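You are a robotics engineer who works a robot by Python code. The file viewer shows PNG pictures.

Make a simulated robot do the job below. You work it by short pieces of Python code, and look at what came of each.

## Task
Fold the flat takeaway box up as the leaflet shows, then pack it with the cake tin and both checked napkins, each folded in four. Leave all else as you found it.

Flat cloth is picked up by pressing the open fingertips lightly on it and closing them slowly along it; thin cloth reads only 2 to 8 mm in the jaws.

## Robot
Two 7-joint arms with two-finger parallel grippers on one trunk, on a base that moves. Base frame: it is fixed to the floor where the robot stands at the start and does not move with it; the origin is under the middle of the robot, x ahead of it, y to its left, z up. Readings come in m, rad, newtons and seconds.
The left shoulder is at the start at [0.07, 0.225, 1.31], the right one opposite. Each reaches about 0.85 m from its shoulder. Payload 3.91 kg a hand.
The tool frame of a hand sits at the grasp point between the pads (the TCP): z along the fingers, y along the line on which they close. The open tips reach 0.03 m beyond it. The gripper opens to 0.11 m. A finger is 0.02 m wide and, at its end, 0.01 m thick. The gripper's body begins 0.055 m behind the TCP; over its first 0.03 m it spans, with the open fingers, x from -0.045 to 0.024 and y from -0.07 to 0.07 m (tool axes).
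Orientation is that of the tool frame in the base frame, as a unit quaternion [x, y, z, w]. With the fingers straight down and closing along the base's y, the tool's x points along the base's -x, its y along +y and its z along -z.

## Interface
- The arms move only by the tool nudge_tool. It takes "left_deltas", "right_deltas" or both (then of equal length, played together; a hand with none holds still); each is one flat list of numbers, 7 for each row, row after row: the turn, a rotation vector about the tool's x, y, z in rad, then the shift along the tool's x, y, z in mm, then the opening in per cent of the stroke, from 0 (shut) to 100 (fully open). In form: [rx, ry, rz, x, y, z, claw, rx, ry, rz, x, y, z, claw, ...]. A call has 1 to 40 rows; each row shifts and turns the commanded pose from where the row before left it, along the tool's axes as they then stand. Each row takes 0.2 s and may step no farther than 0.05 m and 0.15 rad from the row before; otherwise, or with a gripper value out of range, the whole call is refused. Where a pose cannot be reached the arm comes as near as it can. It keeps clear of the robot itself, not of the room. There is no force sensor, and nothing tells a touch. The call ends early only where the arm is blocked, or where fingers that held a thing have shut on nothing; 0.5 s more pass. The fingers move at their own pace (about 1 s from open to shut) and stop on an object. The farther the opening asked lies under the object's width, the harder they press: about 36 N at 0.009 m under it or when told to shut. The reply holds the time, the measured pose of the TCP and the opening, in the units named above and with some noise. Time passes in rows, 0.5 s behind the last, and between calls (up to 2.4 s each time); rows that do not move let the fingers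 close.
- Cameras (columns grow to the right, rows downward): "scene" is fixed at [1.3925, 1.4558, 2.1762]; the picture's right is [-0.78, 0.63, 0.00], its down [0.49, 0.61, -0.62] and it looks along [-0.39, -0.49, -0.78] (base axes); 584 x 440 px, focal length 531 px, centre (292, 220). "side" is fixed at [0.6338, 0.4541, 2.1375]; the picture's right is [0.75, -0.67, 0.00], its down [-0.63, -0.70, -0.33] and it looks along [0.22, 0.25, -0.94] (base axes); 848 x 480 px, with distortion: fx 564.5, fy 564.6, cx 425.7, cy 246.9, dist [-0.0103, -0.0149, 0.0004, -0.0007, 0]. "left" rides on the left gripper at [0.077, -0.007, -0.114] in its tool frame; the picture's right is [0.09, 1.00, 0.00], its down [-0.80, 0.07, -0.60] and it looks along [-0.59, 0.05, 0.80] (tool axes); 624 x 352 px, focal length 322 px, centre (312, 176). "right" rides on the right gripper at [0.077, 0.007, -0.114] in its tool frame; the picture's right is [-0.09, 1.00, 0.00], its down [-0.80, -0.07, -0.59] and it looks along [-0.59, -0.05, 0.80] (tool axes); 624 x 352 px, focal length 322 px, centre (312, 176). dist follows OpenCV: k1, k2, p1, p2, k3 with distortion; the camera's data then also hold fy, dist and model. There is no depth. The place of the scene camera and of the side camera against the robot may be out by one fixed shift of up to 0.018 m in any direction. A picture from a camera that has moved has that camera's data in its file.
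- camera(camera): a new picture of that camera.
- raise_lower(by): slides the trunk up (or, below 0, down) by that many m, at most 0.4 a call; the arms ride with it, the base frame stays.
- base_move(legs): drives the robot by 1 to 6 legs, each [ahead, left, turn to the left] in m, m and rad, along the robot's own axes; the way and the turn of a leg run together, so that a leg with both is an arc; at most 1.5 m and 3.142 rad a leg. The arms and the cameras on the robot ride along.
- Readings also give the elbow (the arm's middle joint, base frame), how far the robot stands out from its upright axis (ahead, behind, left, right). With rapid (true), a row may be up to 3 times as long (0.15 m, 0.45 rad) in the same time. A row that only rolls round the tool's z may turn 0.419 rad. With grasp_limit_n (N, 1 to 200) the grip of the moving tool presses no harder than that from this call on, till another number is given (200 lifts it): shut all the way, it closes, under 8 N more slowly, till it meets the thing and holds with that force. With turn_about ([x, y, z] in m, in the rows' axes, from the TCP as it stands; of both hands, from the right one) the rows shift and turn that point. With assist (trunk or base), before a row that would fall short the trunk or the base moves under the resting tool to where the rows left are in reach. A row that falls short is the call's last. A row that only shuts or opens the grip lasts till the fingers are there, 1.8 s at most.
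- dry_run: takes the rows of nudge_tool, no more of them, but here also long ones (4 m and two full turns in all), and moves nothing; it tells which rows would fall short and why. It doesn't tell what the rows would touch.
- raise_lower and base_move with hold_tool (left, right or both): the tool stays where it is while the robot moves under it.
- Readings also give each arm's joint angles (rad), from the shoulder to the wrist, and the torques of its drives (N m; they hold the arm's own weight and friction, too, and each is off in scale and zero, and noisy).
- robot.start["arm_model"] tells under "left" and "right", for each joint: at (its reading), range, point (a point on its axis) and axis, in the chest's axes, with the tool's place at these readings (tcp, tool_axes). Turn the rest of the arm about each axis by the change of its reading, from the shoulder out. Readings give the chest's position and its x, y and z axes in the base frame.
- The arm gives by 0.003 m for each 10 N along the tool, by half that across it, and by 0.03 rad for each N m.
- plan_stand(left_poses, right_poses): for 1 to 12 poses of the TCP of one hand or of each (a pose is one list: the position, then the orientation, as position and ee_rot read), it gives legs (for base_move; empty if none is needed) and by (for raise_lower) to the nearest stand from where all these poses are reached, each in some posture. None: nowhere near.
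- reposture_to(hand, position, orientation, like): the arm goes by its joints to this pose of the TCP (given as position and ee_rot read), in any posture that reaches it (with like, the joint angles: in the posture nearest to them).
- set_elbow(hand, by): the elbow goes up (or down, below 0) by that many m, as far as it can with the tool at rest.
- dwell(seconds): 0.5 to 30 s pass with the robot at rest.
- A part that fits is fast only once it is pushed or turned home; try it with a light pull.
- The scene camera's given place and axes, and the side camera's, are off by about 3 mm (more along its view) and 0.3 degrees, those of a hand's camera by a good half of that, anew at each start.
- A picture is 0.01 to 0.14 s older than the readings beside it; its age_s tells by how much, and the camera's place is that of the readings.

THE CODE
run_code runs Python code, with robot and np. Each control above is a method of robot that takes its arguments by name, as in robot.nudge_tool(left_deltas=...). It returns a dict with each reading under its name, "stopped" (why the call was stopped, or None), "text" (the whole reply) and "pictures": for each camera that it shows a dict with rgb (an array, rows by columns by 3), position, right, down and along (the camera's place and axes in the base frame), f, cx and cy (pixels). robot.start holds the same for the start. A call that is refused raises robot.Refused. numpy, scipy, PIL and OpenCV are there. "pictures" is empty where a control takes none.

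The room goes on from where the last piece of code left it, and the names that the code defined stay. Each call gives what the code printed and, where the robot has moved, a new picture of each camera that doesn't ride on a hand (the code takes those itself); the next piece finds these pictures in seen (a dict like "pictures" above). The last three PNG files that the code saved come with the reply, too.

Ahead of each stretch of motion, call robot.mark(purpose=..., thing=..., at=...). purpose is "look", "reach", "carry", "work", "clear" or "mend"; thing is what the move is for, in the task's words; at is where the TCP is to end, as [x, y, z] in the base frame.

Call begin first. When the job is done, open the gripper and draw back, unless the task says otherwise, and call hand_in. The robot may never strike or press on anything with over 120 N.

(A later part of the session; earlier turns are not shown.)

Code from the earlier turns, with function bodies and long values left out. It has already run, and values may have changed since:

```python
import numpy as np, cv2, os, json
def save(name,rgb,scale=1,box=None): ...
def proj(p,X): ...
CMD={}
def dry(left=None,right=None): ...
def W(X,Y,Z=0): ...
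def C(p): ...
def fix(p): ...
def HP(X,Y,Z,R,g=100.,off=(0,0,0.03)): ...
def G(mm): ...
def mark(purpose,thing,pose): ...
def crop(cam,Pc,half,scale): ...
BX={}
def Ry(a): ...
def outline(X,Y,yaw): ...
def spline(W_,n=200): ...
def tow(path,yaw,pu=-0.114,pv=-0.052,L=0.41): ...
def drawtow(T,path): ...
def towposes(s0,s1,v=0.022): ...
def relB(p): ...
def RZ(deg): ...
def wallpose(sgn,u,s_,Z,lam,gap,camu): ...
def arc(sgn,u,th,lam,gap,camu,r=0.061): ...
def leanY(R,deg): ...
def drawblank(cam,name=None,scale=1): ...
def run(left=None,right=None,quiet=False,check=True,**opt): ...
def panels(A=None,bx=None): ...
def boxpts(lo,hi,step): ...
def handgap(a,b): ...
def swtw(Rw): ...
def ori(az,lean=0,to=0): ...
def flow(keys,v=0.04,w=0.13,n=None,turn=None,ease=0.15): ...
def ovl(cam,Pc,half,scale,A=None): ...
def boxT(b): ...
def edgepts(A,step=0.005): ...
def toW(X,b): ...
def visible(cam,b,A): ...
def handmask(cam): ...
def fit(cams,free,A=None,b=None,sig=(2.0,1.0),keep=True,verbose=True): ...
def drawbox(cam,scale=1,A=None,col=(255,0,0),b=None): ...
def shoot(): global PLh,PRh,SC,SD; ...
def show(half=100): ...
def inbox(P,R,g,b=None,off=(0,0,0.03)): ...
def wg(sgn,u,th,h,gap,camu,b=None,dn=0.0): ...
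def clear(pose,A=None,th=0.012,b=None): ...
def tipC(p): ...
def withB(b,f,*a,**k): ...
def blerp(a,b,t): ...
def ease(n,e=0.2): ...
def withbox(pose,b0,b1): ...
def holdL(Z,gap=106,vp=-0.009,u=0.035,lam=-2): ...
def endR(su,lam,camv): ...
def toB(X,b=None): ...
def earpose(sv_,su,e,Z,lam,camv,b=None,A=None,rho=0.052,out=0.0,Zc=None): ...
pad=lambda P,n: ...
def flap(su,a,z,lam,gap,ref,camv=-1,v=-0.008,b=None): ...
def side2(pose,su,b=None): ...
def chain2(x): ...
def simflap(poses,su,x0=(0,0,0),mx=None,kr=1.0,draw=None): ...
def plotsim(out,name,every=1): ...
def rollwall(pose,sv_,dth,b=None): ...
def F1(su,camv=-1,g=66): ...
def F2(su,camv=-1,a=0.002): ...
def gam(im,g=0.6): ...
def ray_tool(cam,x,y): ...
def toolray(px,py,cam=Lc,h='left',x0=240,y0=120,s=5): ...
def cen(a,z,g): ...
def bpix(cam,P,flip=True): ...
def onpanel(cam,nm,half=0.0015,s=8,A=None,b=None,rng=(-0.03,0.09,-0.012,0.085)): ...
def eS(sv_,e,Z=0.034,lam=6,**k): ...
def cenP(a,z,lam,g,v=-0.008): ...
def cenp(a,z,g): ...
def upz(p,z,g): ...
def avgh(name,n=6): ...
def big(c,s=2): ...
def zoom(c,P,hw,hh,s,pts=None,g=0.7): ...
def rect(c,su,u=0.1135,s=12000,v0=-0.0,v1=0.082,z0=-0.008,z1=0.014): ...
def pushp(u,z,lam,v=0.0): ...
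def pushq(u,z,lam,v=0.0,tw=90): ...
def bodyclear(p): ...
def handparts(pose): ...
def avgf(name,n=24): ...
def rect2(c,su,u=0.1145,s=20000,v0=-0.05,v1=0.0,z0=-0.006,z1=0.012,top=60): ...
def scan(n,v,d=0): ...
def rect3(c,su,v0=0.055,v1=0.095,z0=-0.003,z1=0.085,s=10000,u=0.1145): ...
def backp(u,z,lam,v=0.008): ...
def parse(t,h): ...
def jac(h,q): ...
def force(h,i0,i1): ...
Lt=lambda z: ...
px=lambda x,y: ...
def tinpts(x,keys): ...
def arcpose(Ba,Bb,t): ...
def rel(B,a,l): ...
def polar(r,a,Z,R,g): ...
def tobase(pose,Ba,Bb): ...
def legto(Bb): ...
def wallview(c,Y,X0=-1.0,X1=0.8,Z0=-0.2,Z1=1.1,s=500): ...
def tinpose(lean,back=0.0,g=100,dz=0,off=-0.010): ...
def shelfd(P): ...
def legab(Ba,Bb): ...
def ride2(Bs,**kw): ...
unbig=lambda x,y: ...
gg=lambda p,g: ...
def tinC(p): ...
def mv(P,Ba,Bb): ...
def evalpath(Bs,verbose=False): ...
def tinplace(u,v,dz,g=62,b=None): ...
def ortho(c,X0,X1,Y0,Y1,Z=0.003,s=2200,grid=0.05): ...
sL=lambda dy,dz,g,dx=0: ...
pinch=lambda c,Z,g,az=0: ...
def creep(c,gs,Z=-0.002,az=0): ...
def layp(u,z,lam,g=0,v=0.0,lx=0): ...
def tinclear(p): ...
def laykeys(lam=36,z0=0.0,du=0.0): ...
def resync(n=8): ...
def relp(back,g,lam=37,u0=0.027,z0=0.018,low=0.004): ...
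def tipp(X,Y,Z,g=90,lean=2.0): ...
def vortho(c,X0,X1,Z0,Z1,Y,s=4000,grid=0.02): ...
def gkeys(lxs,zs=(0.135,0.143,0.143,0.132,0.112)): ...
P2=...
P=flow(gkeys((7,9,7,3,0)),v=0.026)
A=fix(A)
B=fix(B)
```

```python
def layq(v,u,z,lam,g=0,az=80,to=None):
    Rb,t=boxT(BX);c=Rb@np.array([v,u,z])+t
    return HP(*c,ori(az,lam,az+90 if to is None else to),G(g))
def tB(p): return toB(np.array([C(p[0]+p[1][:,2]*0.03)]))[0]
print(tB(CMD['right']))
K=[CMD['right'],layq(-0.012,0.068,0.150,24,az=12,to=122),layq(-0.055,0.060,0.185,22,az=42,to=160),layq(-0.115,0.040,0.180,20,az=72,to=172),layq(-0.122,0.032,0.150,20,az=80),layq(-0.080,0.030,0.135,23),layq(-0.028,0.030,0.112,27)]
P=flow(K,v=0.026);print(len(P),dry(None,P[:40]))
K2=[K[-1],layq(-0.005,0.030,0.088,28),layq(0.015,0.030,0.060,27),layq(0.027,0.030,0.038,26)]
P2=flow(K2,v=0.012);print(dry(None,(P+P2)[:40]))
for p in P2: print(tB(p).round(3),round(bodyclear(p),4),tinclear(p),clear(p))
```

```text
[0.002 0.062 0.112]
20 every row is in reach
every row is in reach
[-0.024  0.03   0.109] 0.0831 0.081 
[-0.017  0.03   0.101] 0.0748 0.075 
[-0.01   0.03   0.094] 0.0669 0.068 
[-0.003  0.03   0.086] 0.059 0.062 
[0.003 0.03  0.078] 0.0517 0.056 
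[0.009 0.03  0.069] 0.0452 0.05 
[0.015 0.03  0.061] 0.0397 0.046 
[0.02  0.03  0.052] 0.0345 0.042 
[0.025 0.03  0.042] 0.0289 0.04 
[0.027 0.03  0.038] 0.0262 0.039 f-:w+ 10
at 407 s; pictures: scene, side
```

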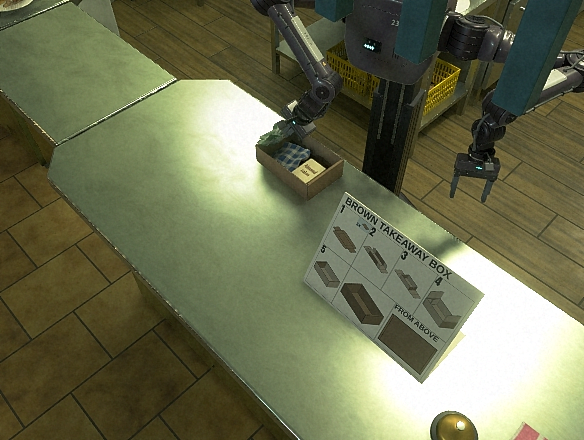

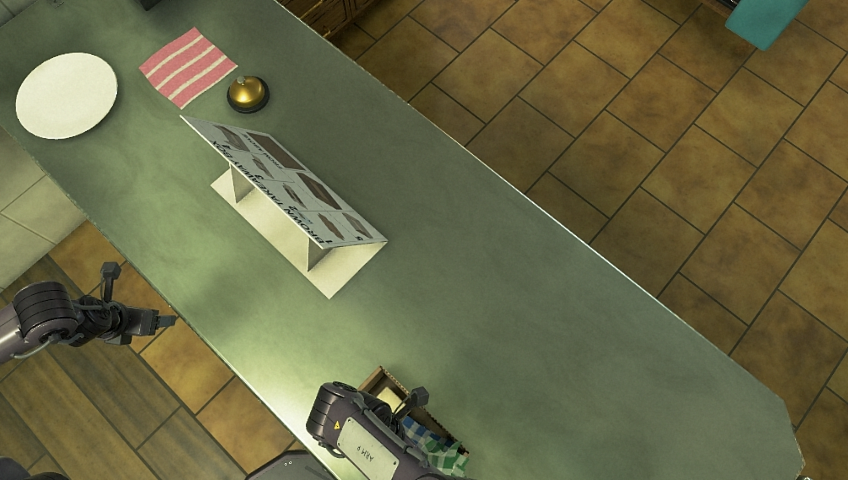

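```python
K=[CMD['right'],layq(-0.008,0.072,0.155,24,az=10,to=122),layq(-0.045,0.064,0.195,22,az=40,to=160),layq(-0.100,0.044,0.197,20,az=68,to=172),layq(-0.125,0.033,0.170,18,az=80)]
P=flow(K,v=0.024);print(len(P),dry(None,P))
mark('mend','green checked napkin',P[-1])
r=run(right=P)
shoot()
save('a.png',PRh['rgb'],1.7)
B=avgf('scene',12);B['rgb']=np.clip(B['rgb'],0,255).astype(np.uint8);B=fix(B)
save('b.png',crop(B,(0.26,0.47,0.13),45,12))
save('c.png',crop(SD,(0.24,0.47,0.12),90,6))
```

```text
16 every row is in reach
left [0.3806 0.9931 1.0493] err [ 0.4 -0.5  0.2] ang 0.003 gap 0.0765 q [1.829, 1.726, -1.847, 2.271, -1.421, -0.234, -0.691] tq [3.57, -3.69, 5.68, 0.19, 0.46, -0.33, 0.05]
right [0.7158 0.479  1.0778] err [ 1.5 -0.8 -0.7] ang 0.007 gap 0.0027 q [2.142, 0.661, -2.227, 2.005, -1.164, -0.031, -1.445] tq [16.32, -2.49, 8.29, -2.55, -0.21, -0.63, -0.16]
t 410.3 base [0.1839, 0.497, 0.361] chest z 1.3194 out [0.53, 0.26, 0.59, 0.47]
at 411 s; pictures: scene, side, a.png, b.png, c.png
```

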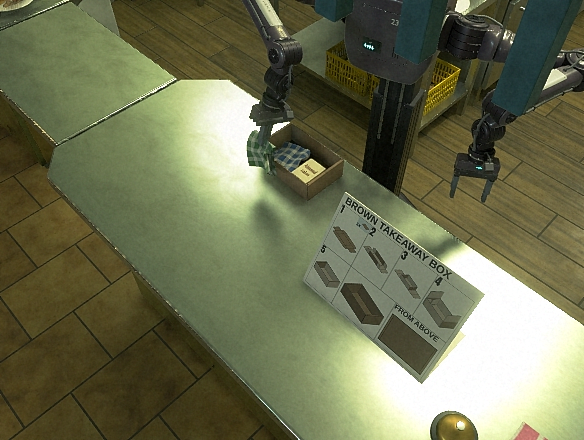

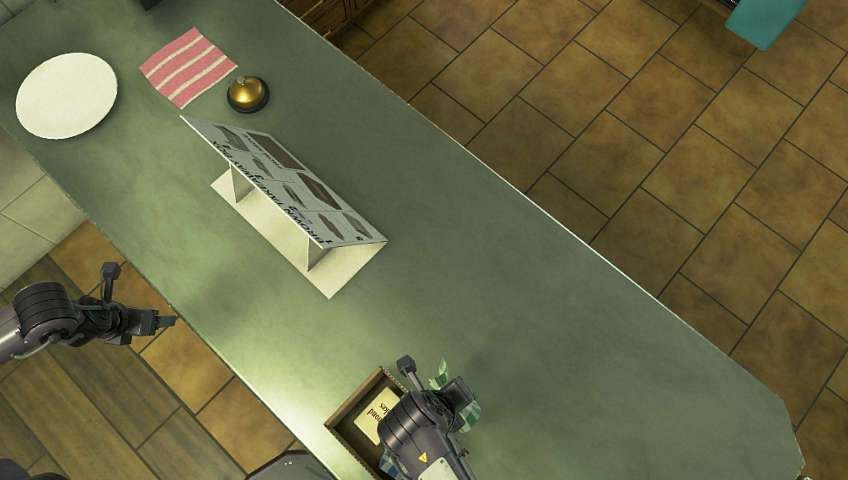

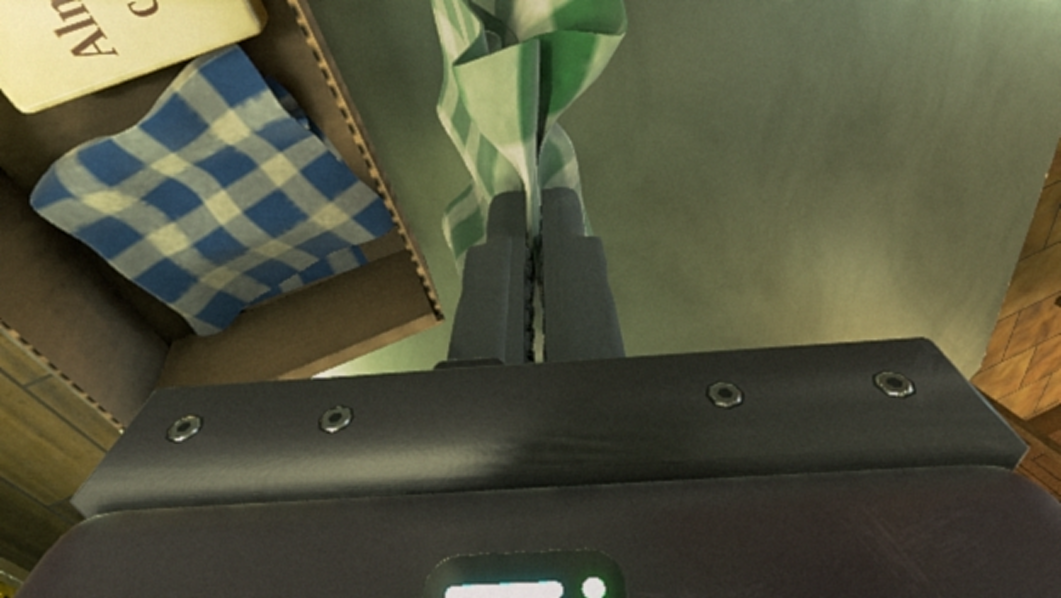

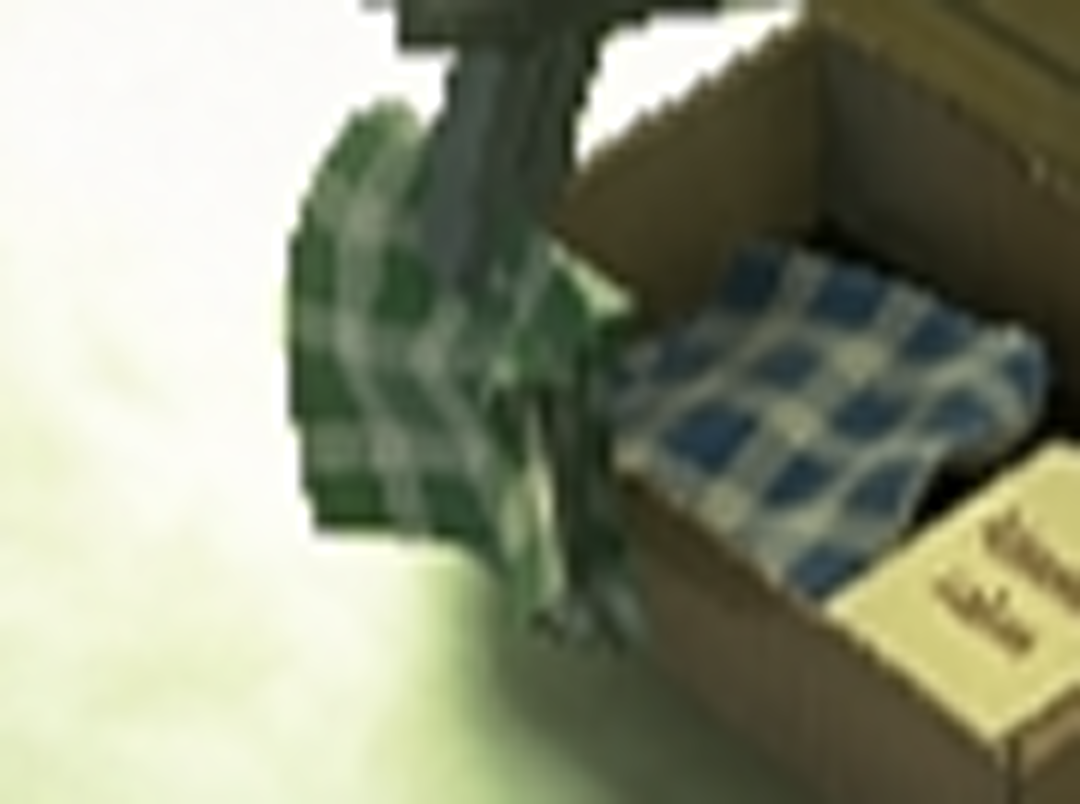

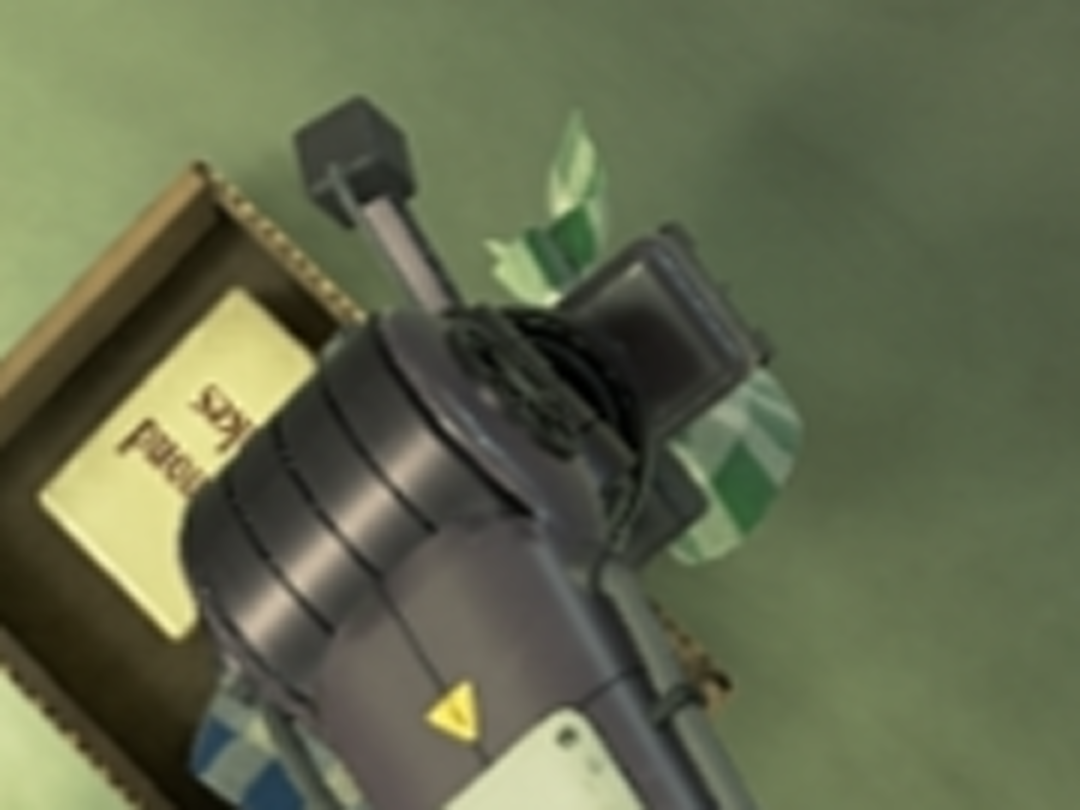

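```python
K=[CMD['right'],layq(-0.116,0.032,0.148,20),layq(-0.078,0.031,0.134,23),layq(-0.040,0.030,0.118,26),layq(-0.018,0.030,0.102,27)]
P=flow(K,v=0.016);print(len(P),dry(None,P))
mark('carry','green checked napkin',layq(0.027,0.030,0.038,26))
r=run(right=P)
shoot()
save('a.png',PRh['rgb'],1.7)
B=avgf('scene',12);B['rgb']=np.clip(B['rgb'],0,255).astype(np.uint8);B=fix(B)
save('b.png',crop(B,(0.18,0.47,0.08),45,12))
save('c.png',ortho(SD,0.08,0.30,0.34,0.64,0.08,3600,0.02))
```

```text
11 every row is in reach
left [0.3808 0.9932 1.0491] err [ 0.6 -0.4 -0. ] ang 0.004 gap 0.0765 q [1.829, 1.723, -1.847, 2.269, -1.422, -0.234, -0.689] tq [3.99, -3.39, 5.99, 0.44, 0.38, -0.25, 0.05]
right [0.6049 0.4723 1.009 ] err [ 1.7 -0.4  0.3] ang 0.010 gap 0.0027 q [1.958, 0.473, -2.246, 2.325, -1.255, -0.443, -0.916] tq [15.19, -1.17, 6.29, -0.48, -0.75, -0.54, -0.24]
t 413.0 base [0.1839, 0.497, 0.361] chest z 1.3189 out [0.42, 0.26, 0.59, 0.42]
at 413 s; pictures: scene, side, a.png, b.png, c.png
```

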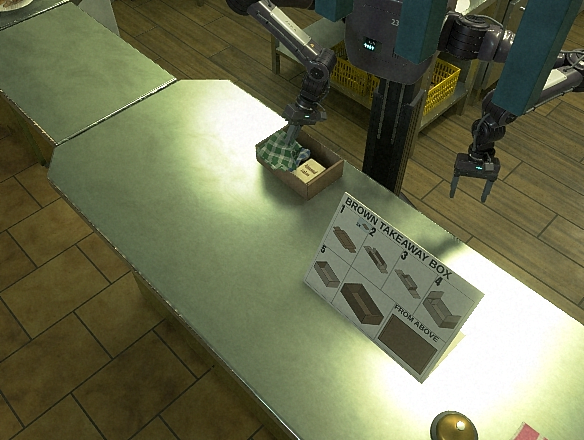

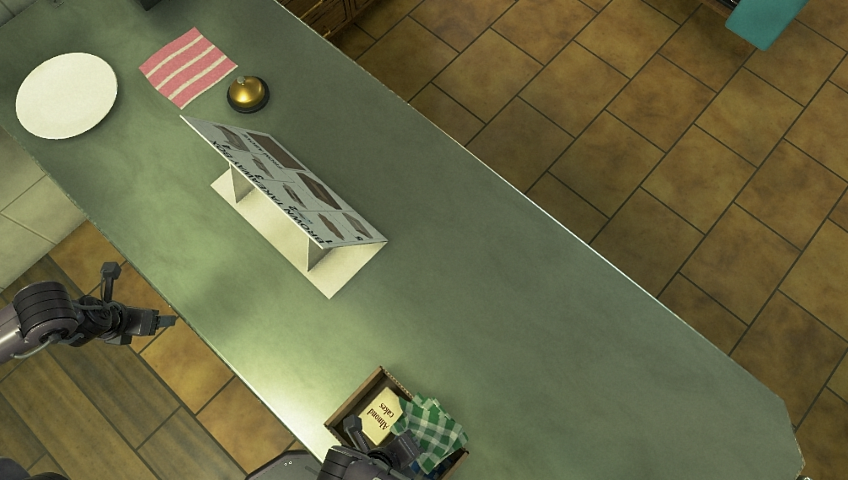

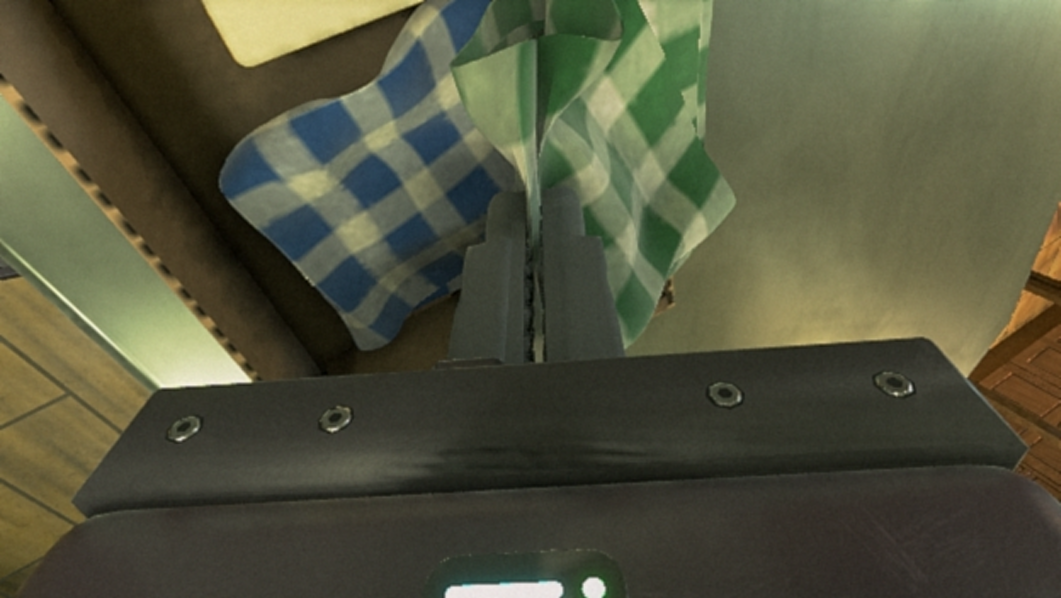

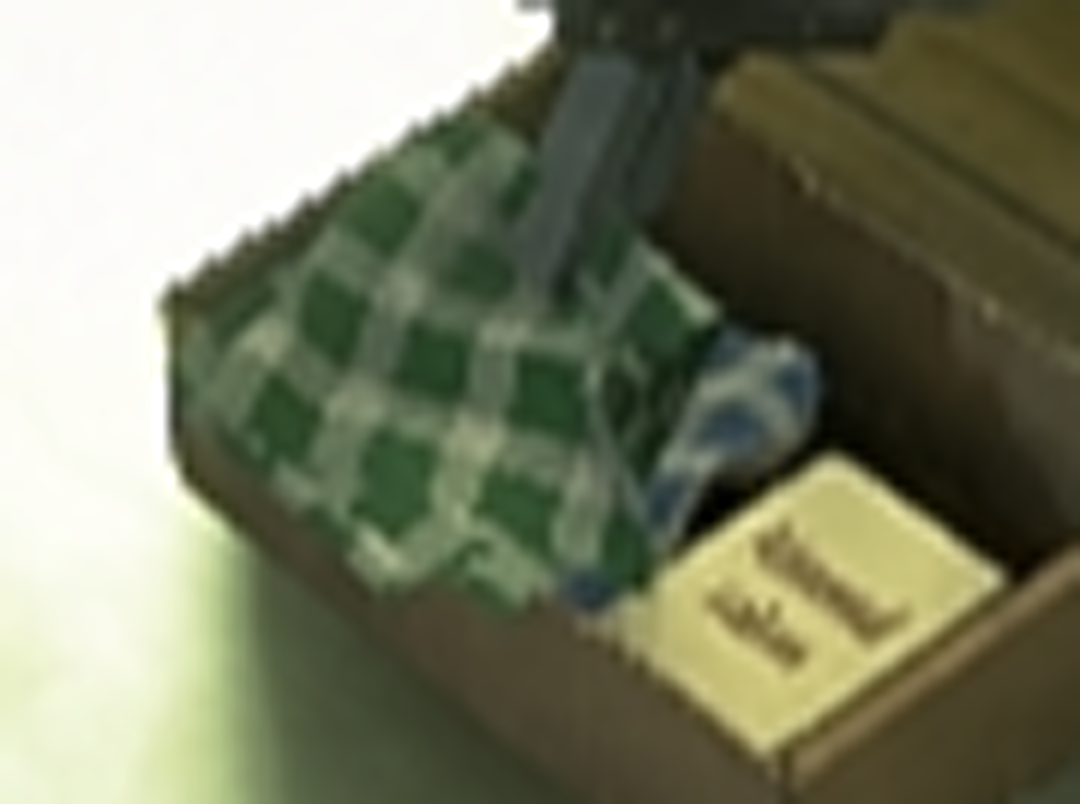

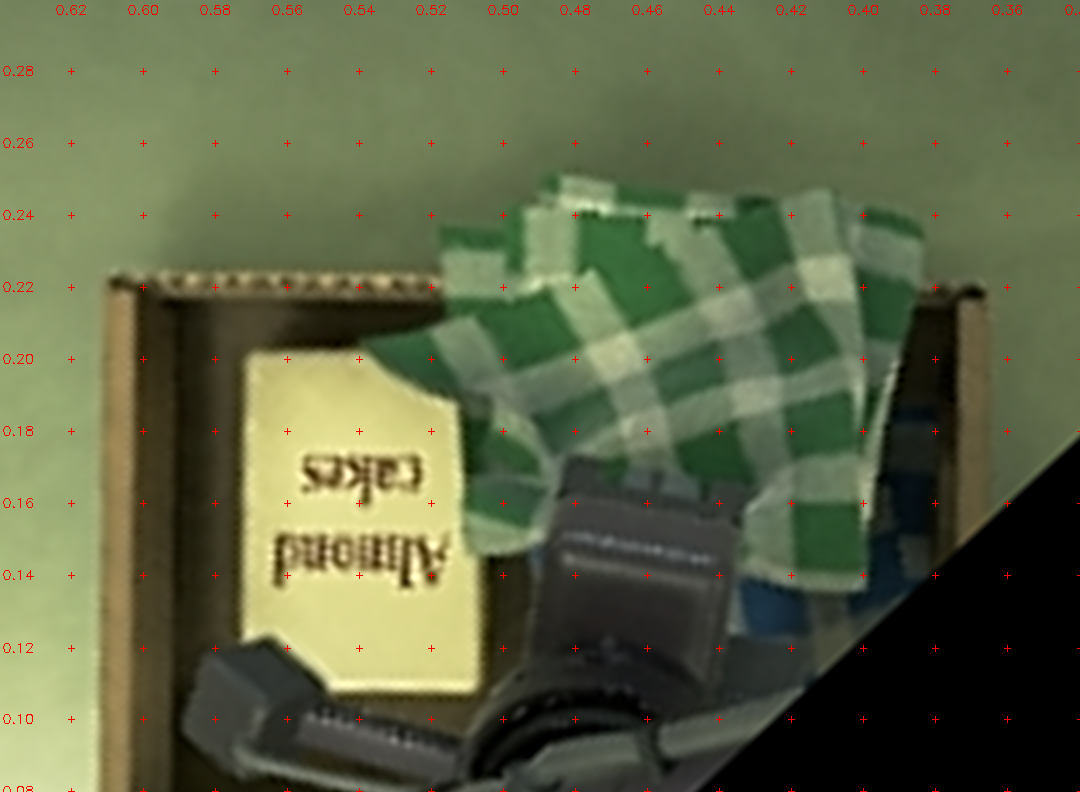

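```python
K=[CMD['right'],layq(-0.002,0.030,0.082,27),layq(0.016,0.030,0.058,26),layq(0.030,0.030,0.040,25)]
P=flow(K,v=0.010);print(len(P),dry(None,P),clear(P[-1]))
mark('carry','green checked napkin',P[-1])
r=run(right=P)
def look3(Z=0.035):
    global A,B
    shoot()
    B=avgf('scene',10);B['rgb']=np.clip(B['rgb'],0,255).astype(np.uint8);B=fix(B)
    save('a.png',PRh['rgb'],1.7)
    save('b.png',crop(B,(0.14,0.48,0.04),48,11))
    save('c.png',ortho(SD,0.04,0.26,0.34,0.64,Z,3600,0.02))
look3()
```

```text
11 every row is in reach f-:w+ 9
left [0.3807 0.9929 1.0492] err [ 0.5 -0.7  0.1] ang 0.003 gap 0.0765 q [1.829, 1.723, -1.847, 2.271, -1.422, -0.234, -0.688] tq [4.01, -3.66, 5.92, 0.31, 0.4, -0.23, 0.02]
right [0.5572 0.4673 0.9472] err [ 0.9 -0.7  0. ] ang 0.011 gap 0.0027 q [1.759, 0.337, -2.314, 2.299, -1.239, -0.614, -0.761] tq [14.51, -1.21, 6.36, 1.05, -0.74, -0.58, -0.21]
t 415.9 base [0.1839, 0.497, 0.361] chest z 1.3189 out [0.42, 0.26, 0.59, 0.38]
at 416 s; pictures: scene, side, a.png, b.png, c.png
```

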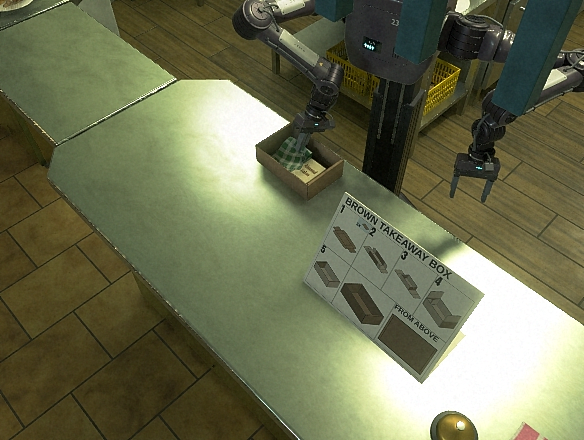

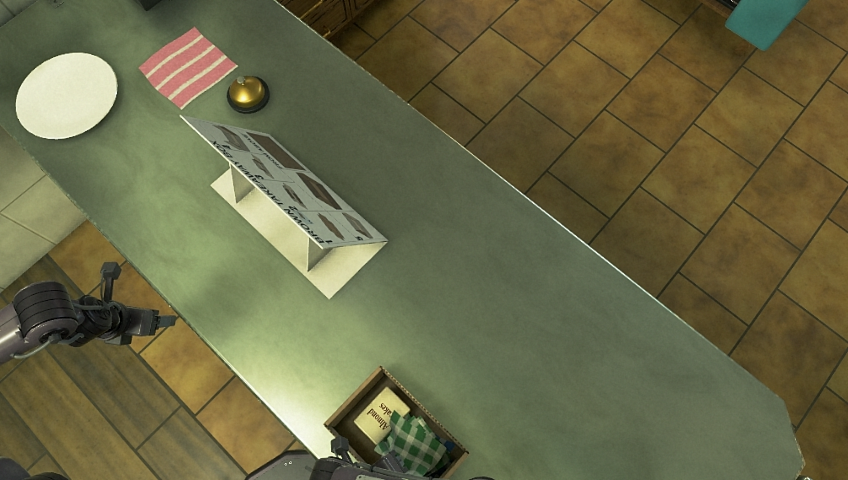

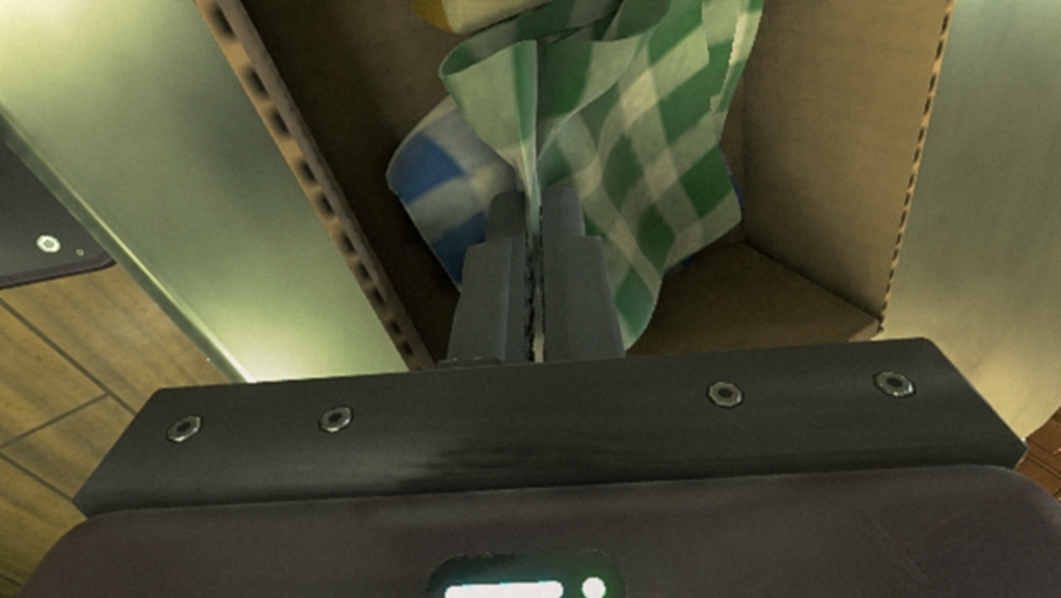

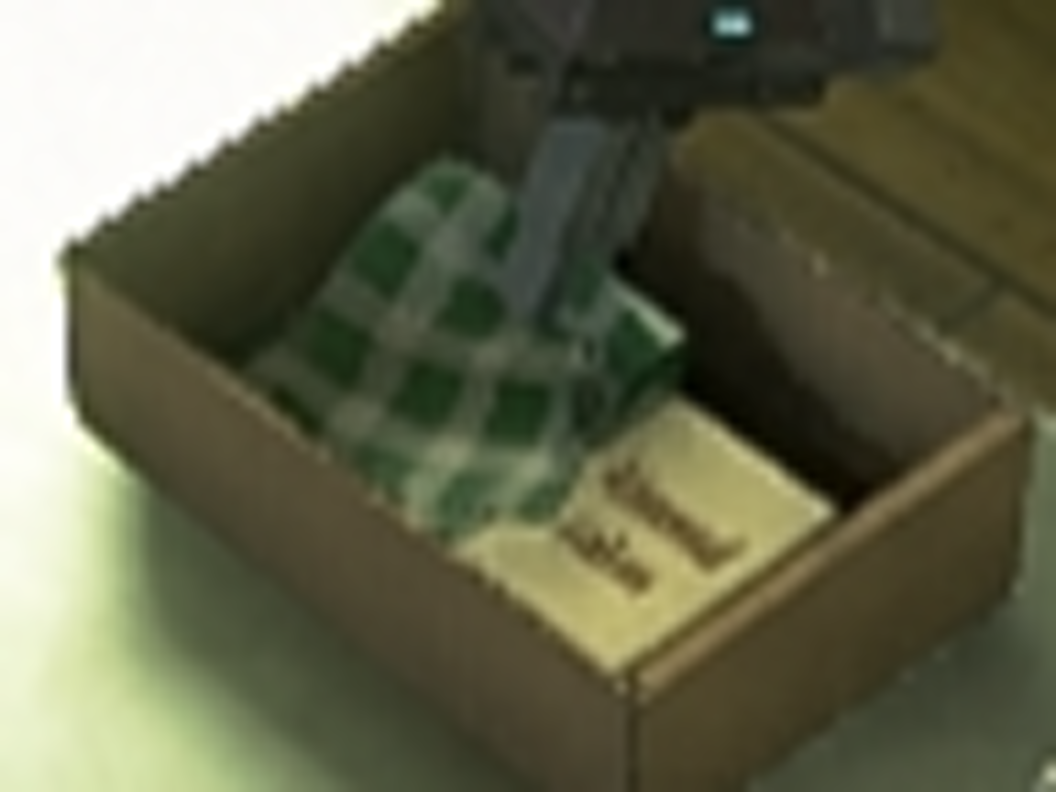

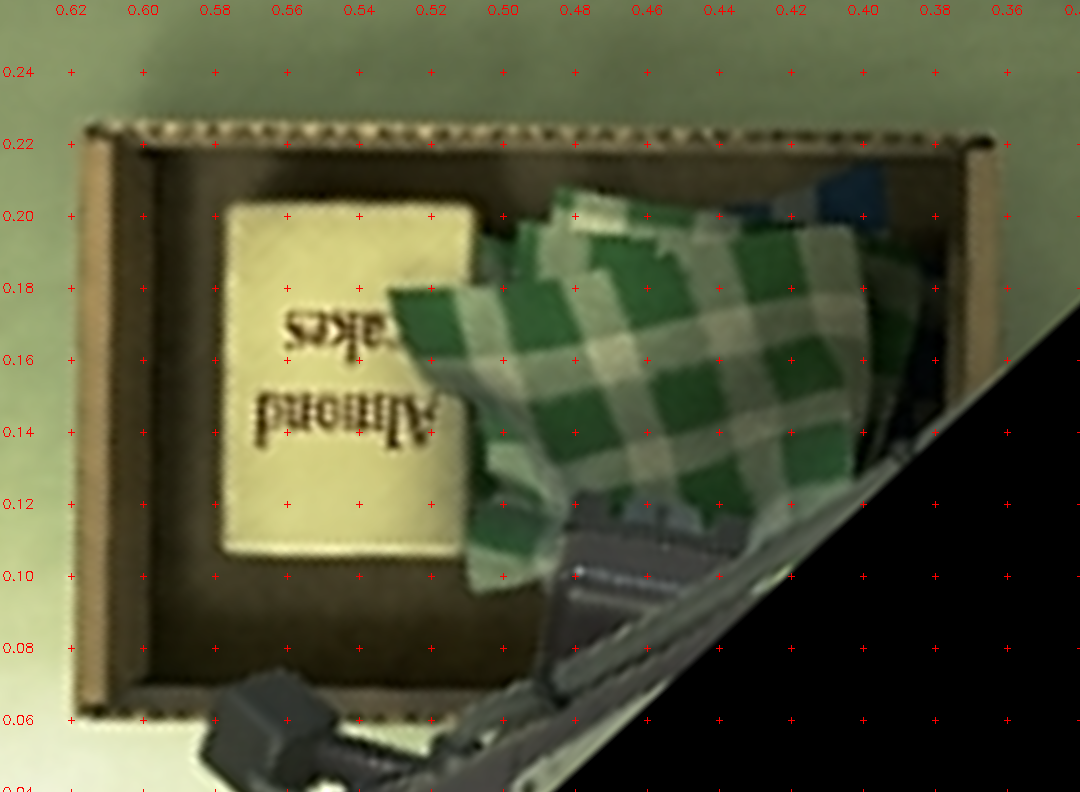

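```python
def relq(back,g,lam=25,v0=0.030,u0=0.030,z0=0.040,low=0.002,az=80):
    l=np.radians(lam);off=max(0,g/2000-low);h=back*np.sin(l)-off*np.cos(l);t=np.radians(az+90)
    return layq(v0-h*np.cos(t),u0-h*np.sin(t),z0+back*np.cos(l)+off*np.sin(l),lam,g,az)
P=[relq(b,g) for b,g in ((0,14),(0.001,24),(0.004,30),(0.011,32),(0.021,32),(0.033,32),(0.046,32),(0.058,32))]+[layq(0.040,0.012,0.108,25,32),layq(0.040,0.008,0.112,25,32)]
for p in P: print(tB(p).round(3),clear(p))
mark('clear','green checked napkin',P[-1])
r=run(right=P)
look3()
```

```text
[0.026 0.031 0.042] f-:w+ 7
[0.021 0.032 0.045] f-:w+ 7
[0.02  0.032 0.049] f-:w+ 7
[0.022 0.031 0.056] f-:w+ 7
[0.026 0.031 0.065] f-:w+ 7
[0.031 0.03  0.076] f-:w+ 7
[0.037 0.029 0.088] 
[0.042 0.028 0.098] 
[0.04  0.012 0.108] 
[0.04  0.008 0.112] 
left [0.3807 0.9928 1.0493] err [ 0.5 -0.8  0.2] ang 0.003 gap 0.0765 q [1.829, 1.721, -1.845, 2.271, -1.422, -0.234, -0.686] tq [4.14, -3.4, 6.18, 0.55, 0.38, -0.26, 0.04]
right [0.5458 0.4887 1.0188] err [ 1.6 -0.2 -0.4] ang 0.006 gap 0.0325 q [2.016, 0.248, -2.19, 2.426, -1.271, -0.328, -0.614] tq [13.14, -0.57, 6.36, -1.03, -0.98, -0.39, -0.09]
t 418.4 base [0.1839, 0.497, 0.361] chest z 1.3189 out [0.42, 0.26, 0.59, 0.36]
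at 418 s; pictures: scene, side, a.png, b.png, c.png
```

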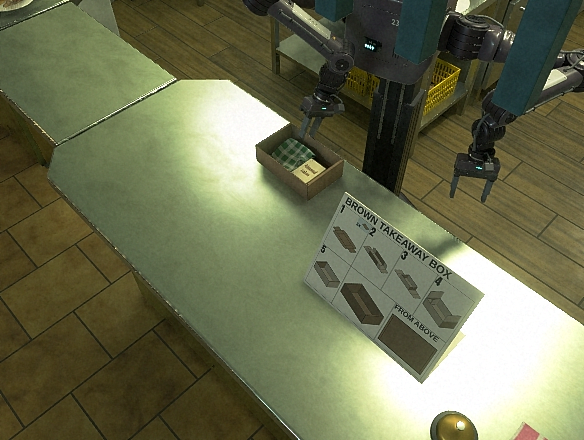

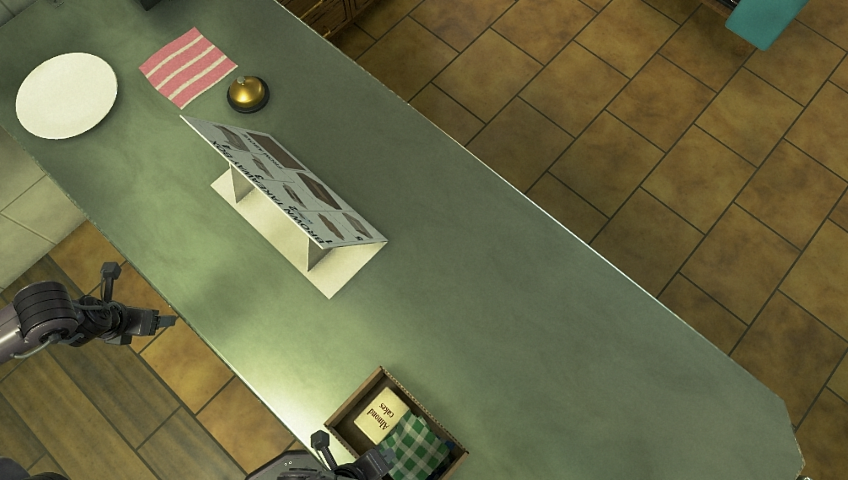

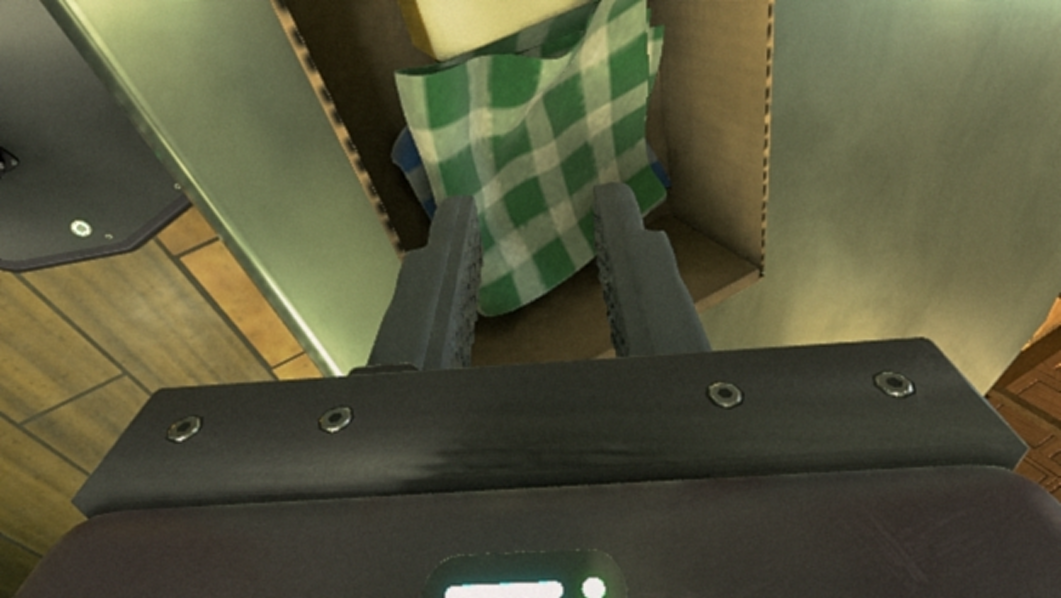

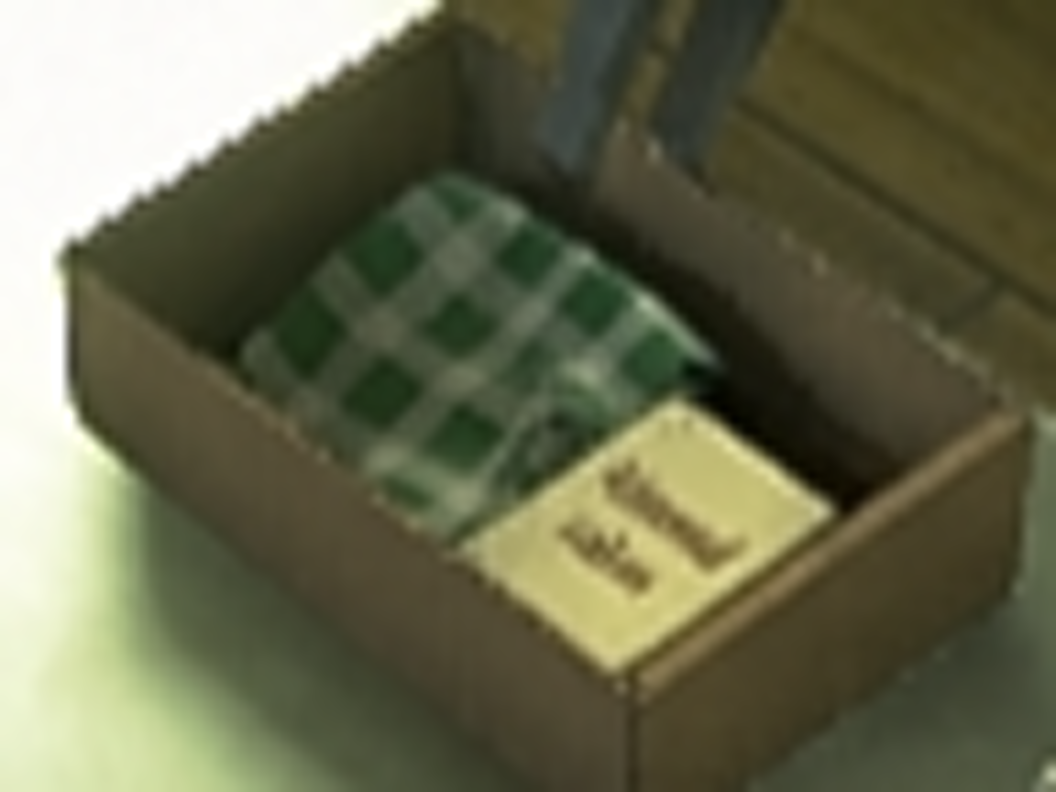

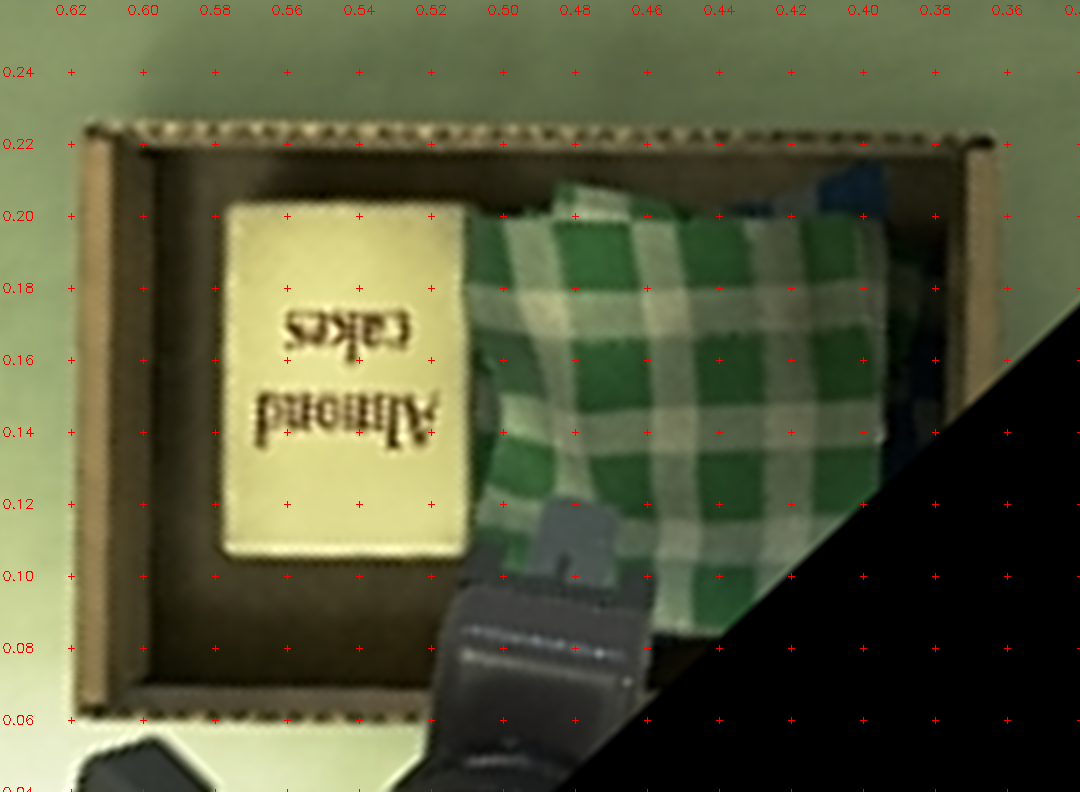

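```python
def ray(c,px):
    d=np.array(c['along'])+np.array(c['right'])*(px[0]-c['cx'])/c['f']+np.array(c['down'])*(px[1]-c['cy'])/c['f'];return np.array(c['position']),d/np.linalg.norm(d)
def tri2(rs):
    M=np.zeros((3,3));b=np.zeros(3)
    for o,d in rs: Q=np.eye(3)-np.outer(d,d);M+=Q;b+=Q@o
    x=np.linalg.solve(M,b);return C(x),[round(float(np.linalg.norm(np.cross(x-o,d))),4) for o,d in rs]
u0=proj(B,[W(0.14,0.48,0.04)])[0]
sc=lambda x,y:(u0[0]+(x+0.5)/11-48,u0[1]+(y+0.5)/11-36)
print('crease end',tri2([ray(PRh,(397/1.7,72/1.7)),ray(B,sc(722,368))]))
print('tin corner',tri2([ray(PRh,(437/1.7,60/1.7)),ray(B,sc(680,398))]))
print('closed corner',tri2([ray(PRh,(490/1.7,316/1.7)),ray(B,sc(450,172))]))
save('a.png',np.clip(PRh['rgb'].astype(float)*1.35,0,255).astype(np.uint8),4.5,(200,0,440,200))
```

```text
crease end (array([0.09200111, 0.51465752, 0.04278001]), [0.0004, 0.0004])
tin corner (array([0.10758147, 0.51249565, 0.03942032]), [0.0004, 0.0004])
closed corner (array([0.09002519, 0.39555111, 0.04102203]), [0.0007, 0.0007])
at 418 s; pictures: a.png
```

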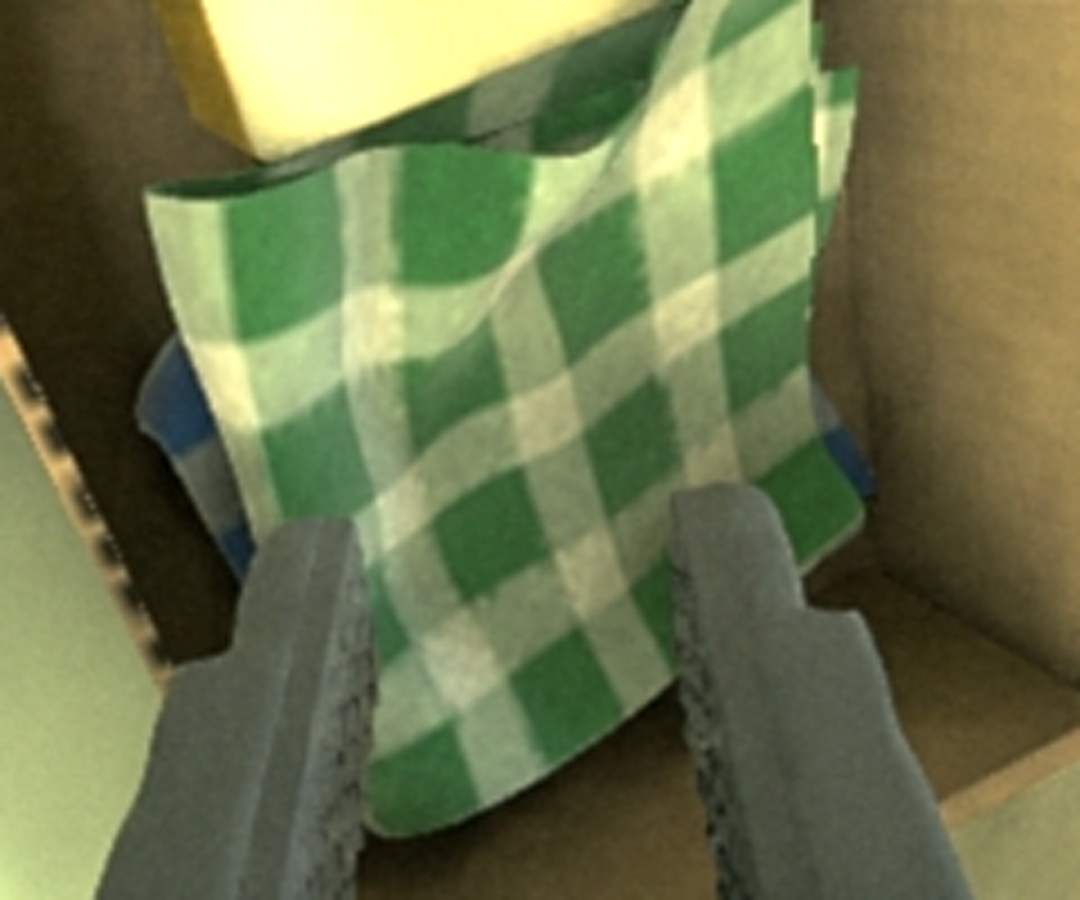

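```python
K=[CMD['right'],layq(0.034,0.035,0.155,25,55,az=76),HP(0.105,0.36,0.185,ori(60,24,172),85),HP(0.10,0.25,0.19,ori(45,22,175),100)]
P=flow(K,v=0.03);print(len(P),dry(None,P),[clear(p) for p in P])
mark('clear','takeaway box',P[-1])
r=run(right=P)
shoot()
A=avgf('side',12);A['rgb']=np.clip(A['rgb'],0,255).astype(np.uint8);A=fix(A)
B=avgf('scene',12);B['rgb']=np.clip(B['rgb'],0,255).astype(np.uint8);B=fix(B)
save('a.png',PRh['rgb'],1.7)
save('b.png',crop(B,(0.14,0.49,0.04),54,10))
save('c.png',ortho(A,0.04,0.26,0.34,0.64,0.075,3600,0.02))
```

```text
11 right hand would fall short: row 3, 4, 5, 6, 7, 8, 9, 10, 11 (row 3: joint 4, 5 at its end (1 is at the shoulder); short by 0.011 m and 0.017 rad; the last pose is in reach with the trunk moved by -0.25 m; with assist the robot looks for a place from which the rows are in reach) ['', '', '', '', '', '', '', '', '', '', '']
Traceback (most recent call last):
  File "code224", line 4, in <module>
    r=run(right=P)
  File "code61", line 19, in run
    if not t.startswith('every row'): raise RuntimeError(t)
                                      ^^^^^^^^^^^^^^^^^^^^^
RuntimeError: right hand would fall short: row 3, 4, 5, 6, 7, 8, 9, 10, 11 (row 3: joint 4, 5 at its end (1 is at the shoulder); short by 0.011 m and 0.017 rad; the last pose is in reach with the trunk moved by -0.25 m; with assist the robot looks for a place from which the rows are in reach)
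at 418 s; pictures: scene, side
```

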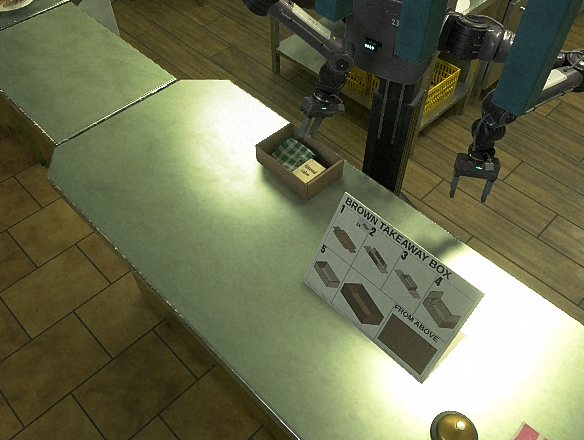

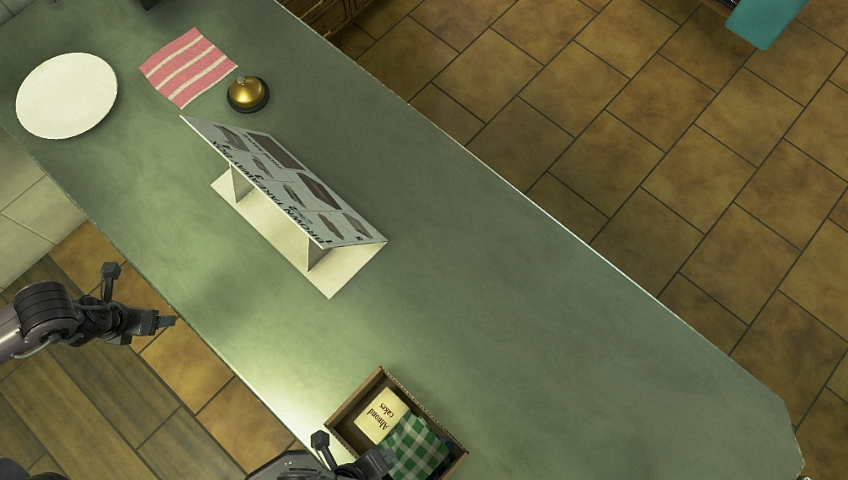

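```python
opts={
'a':[CMD['right'],layq(0.015,0.040,0.135,24,50,az=76),HP(0.16,0.35,0.155,ori(62,22,165),80),HP(0.19,0.22,0.165,ori(45,20,160),100)],
'b':[CMD['right'],layq(0.005,0.040,0.135,24,50,az=76),HP(0.18,0.35,0.155,ori(62,22,165),80),HP(0.22,0.22,0.165,ori(45,20,160),100)],
'c':[CMD['right'],layq(0.020,0.045,0.130,24,45,az=76),HP(0.14,0.35,0.145,ori(62,21,165),75),HP(0.15,0.20,0.15,ori(45,18,160),100)]}
for k,K in opts.items():
    P=flow(K,v=0.03);print(k,len(P),dry(None,P)[:200],[clear(p,th=0.025) for p in P])
```

```text
a 12 right hand would fall short: row 10, 11, 12 (row 10: joint 3, 5 at its end (1 is at the shoulder); short by 0.021 m and 0.035 rad; another posture of the arm reaches the last pose; with assist the rob ['', '', '', '', '', '', '', '', '', '', '', '']
b 13 right hand would fall short: row 12, 13 (row 12: joint 3, 5 at its end (1 is at the shoulder); short by 0.019 m and 0.035 rad; another posture of the arm reaches the last pose; with assist the robot l ['', '', '', '', '', '', '', '', '', '', '', '', '']
c 13 right hand would fall short: row 6, 11, 12, 13 (row 6: joint 4, 5 at its end (1 is at the shoulder); short by 0.026 m and 0.07 rad; another posture of the arm reaches the last pose; with assist the ro ['', '', '', '', '', '', '', '', '', '', '', '', '']
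at 418 s; pictures: scene, side
```

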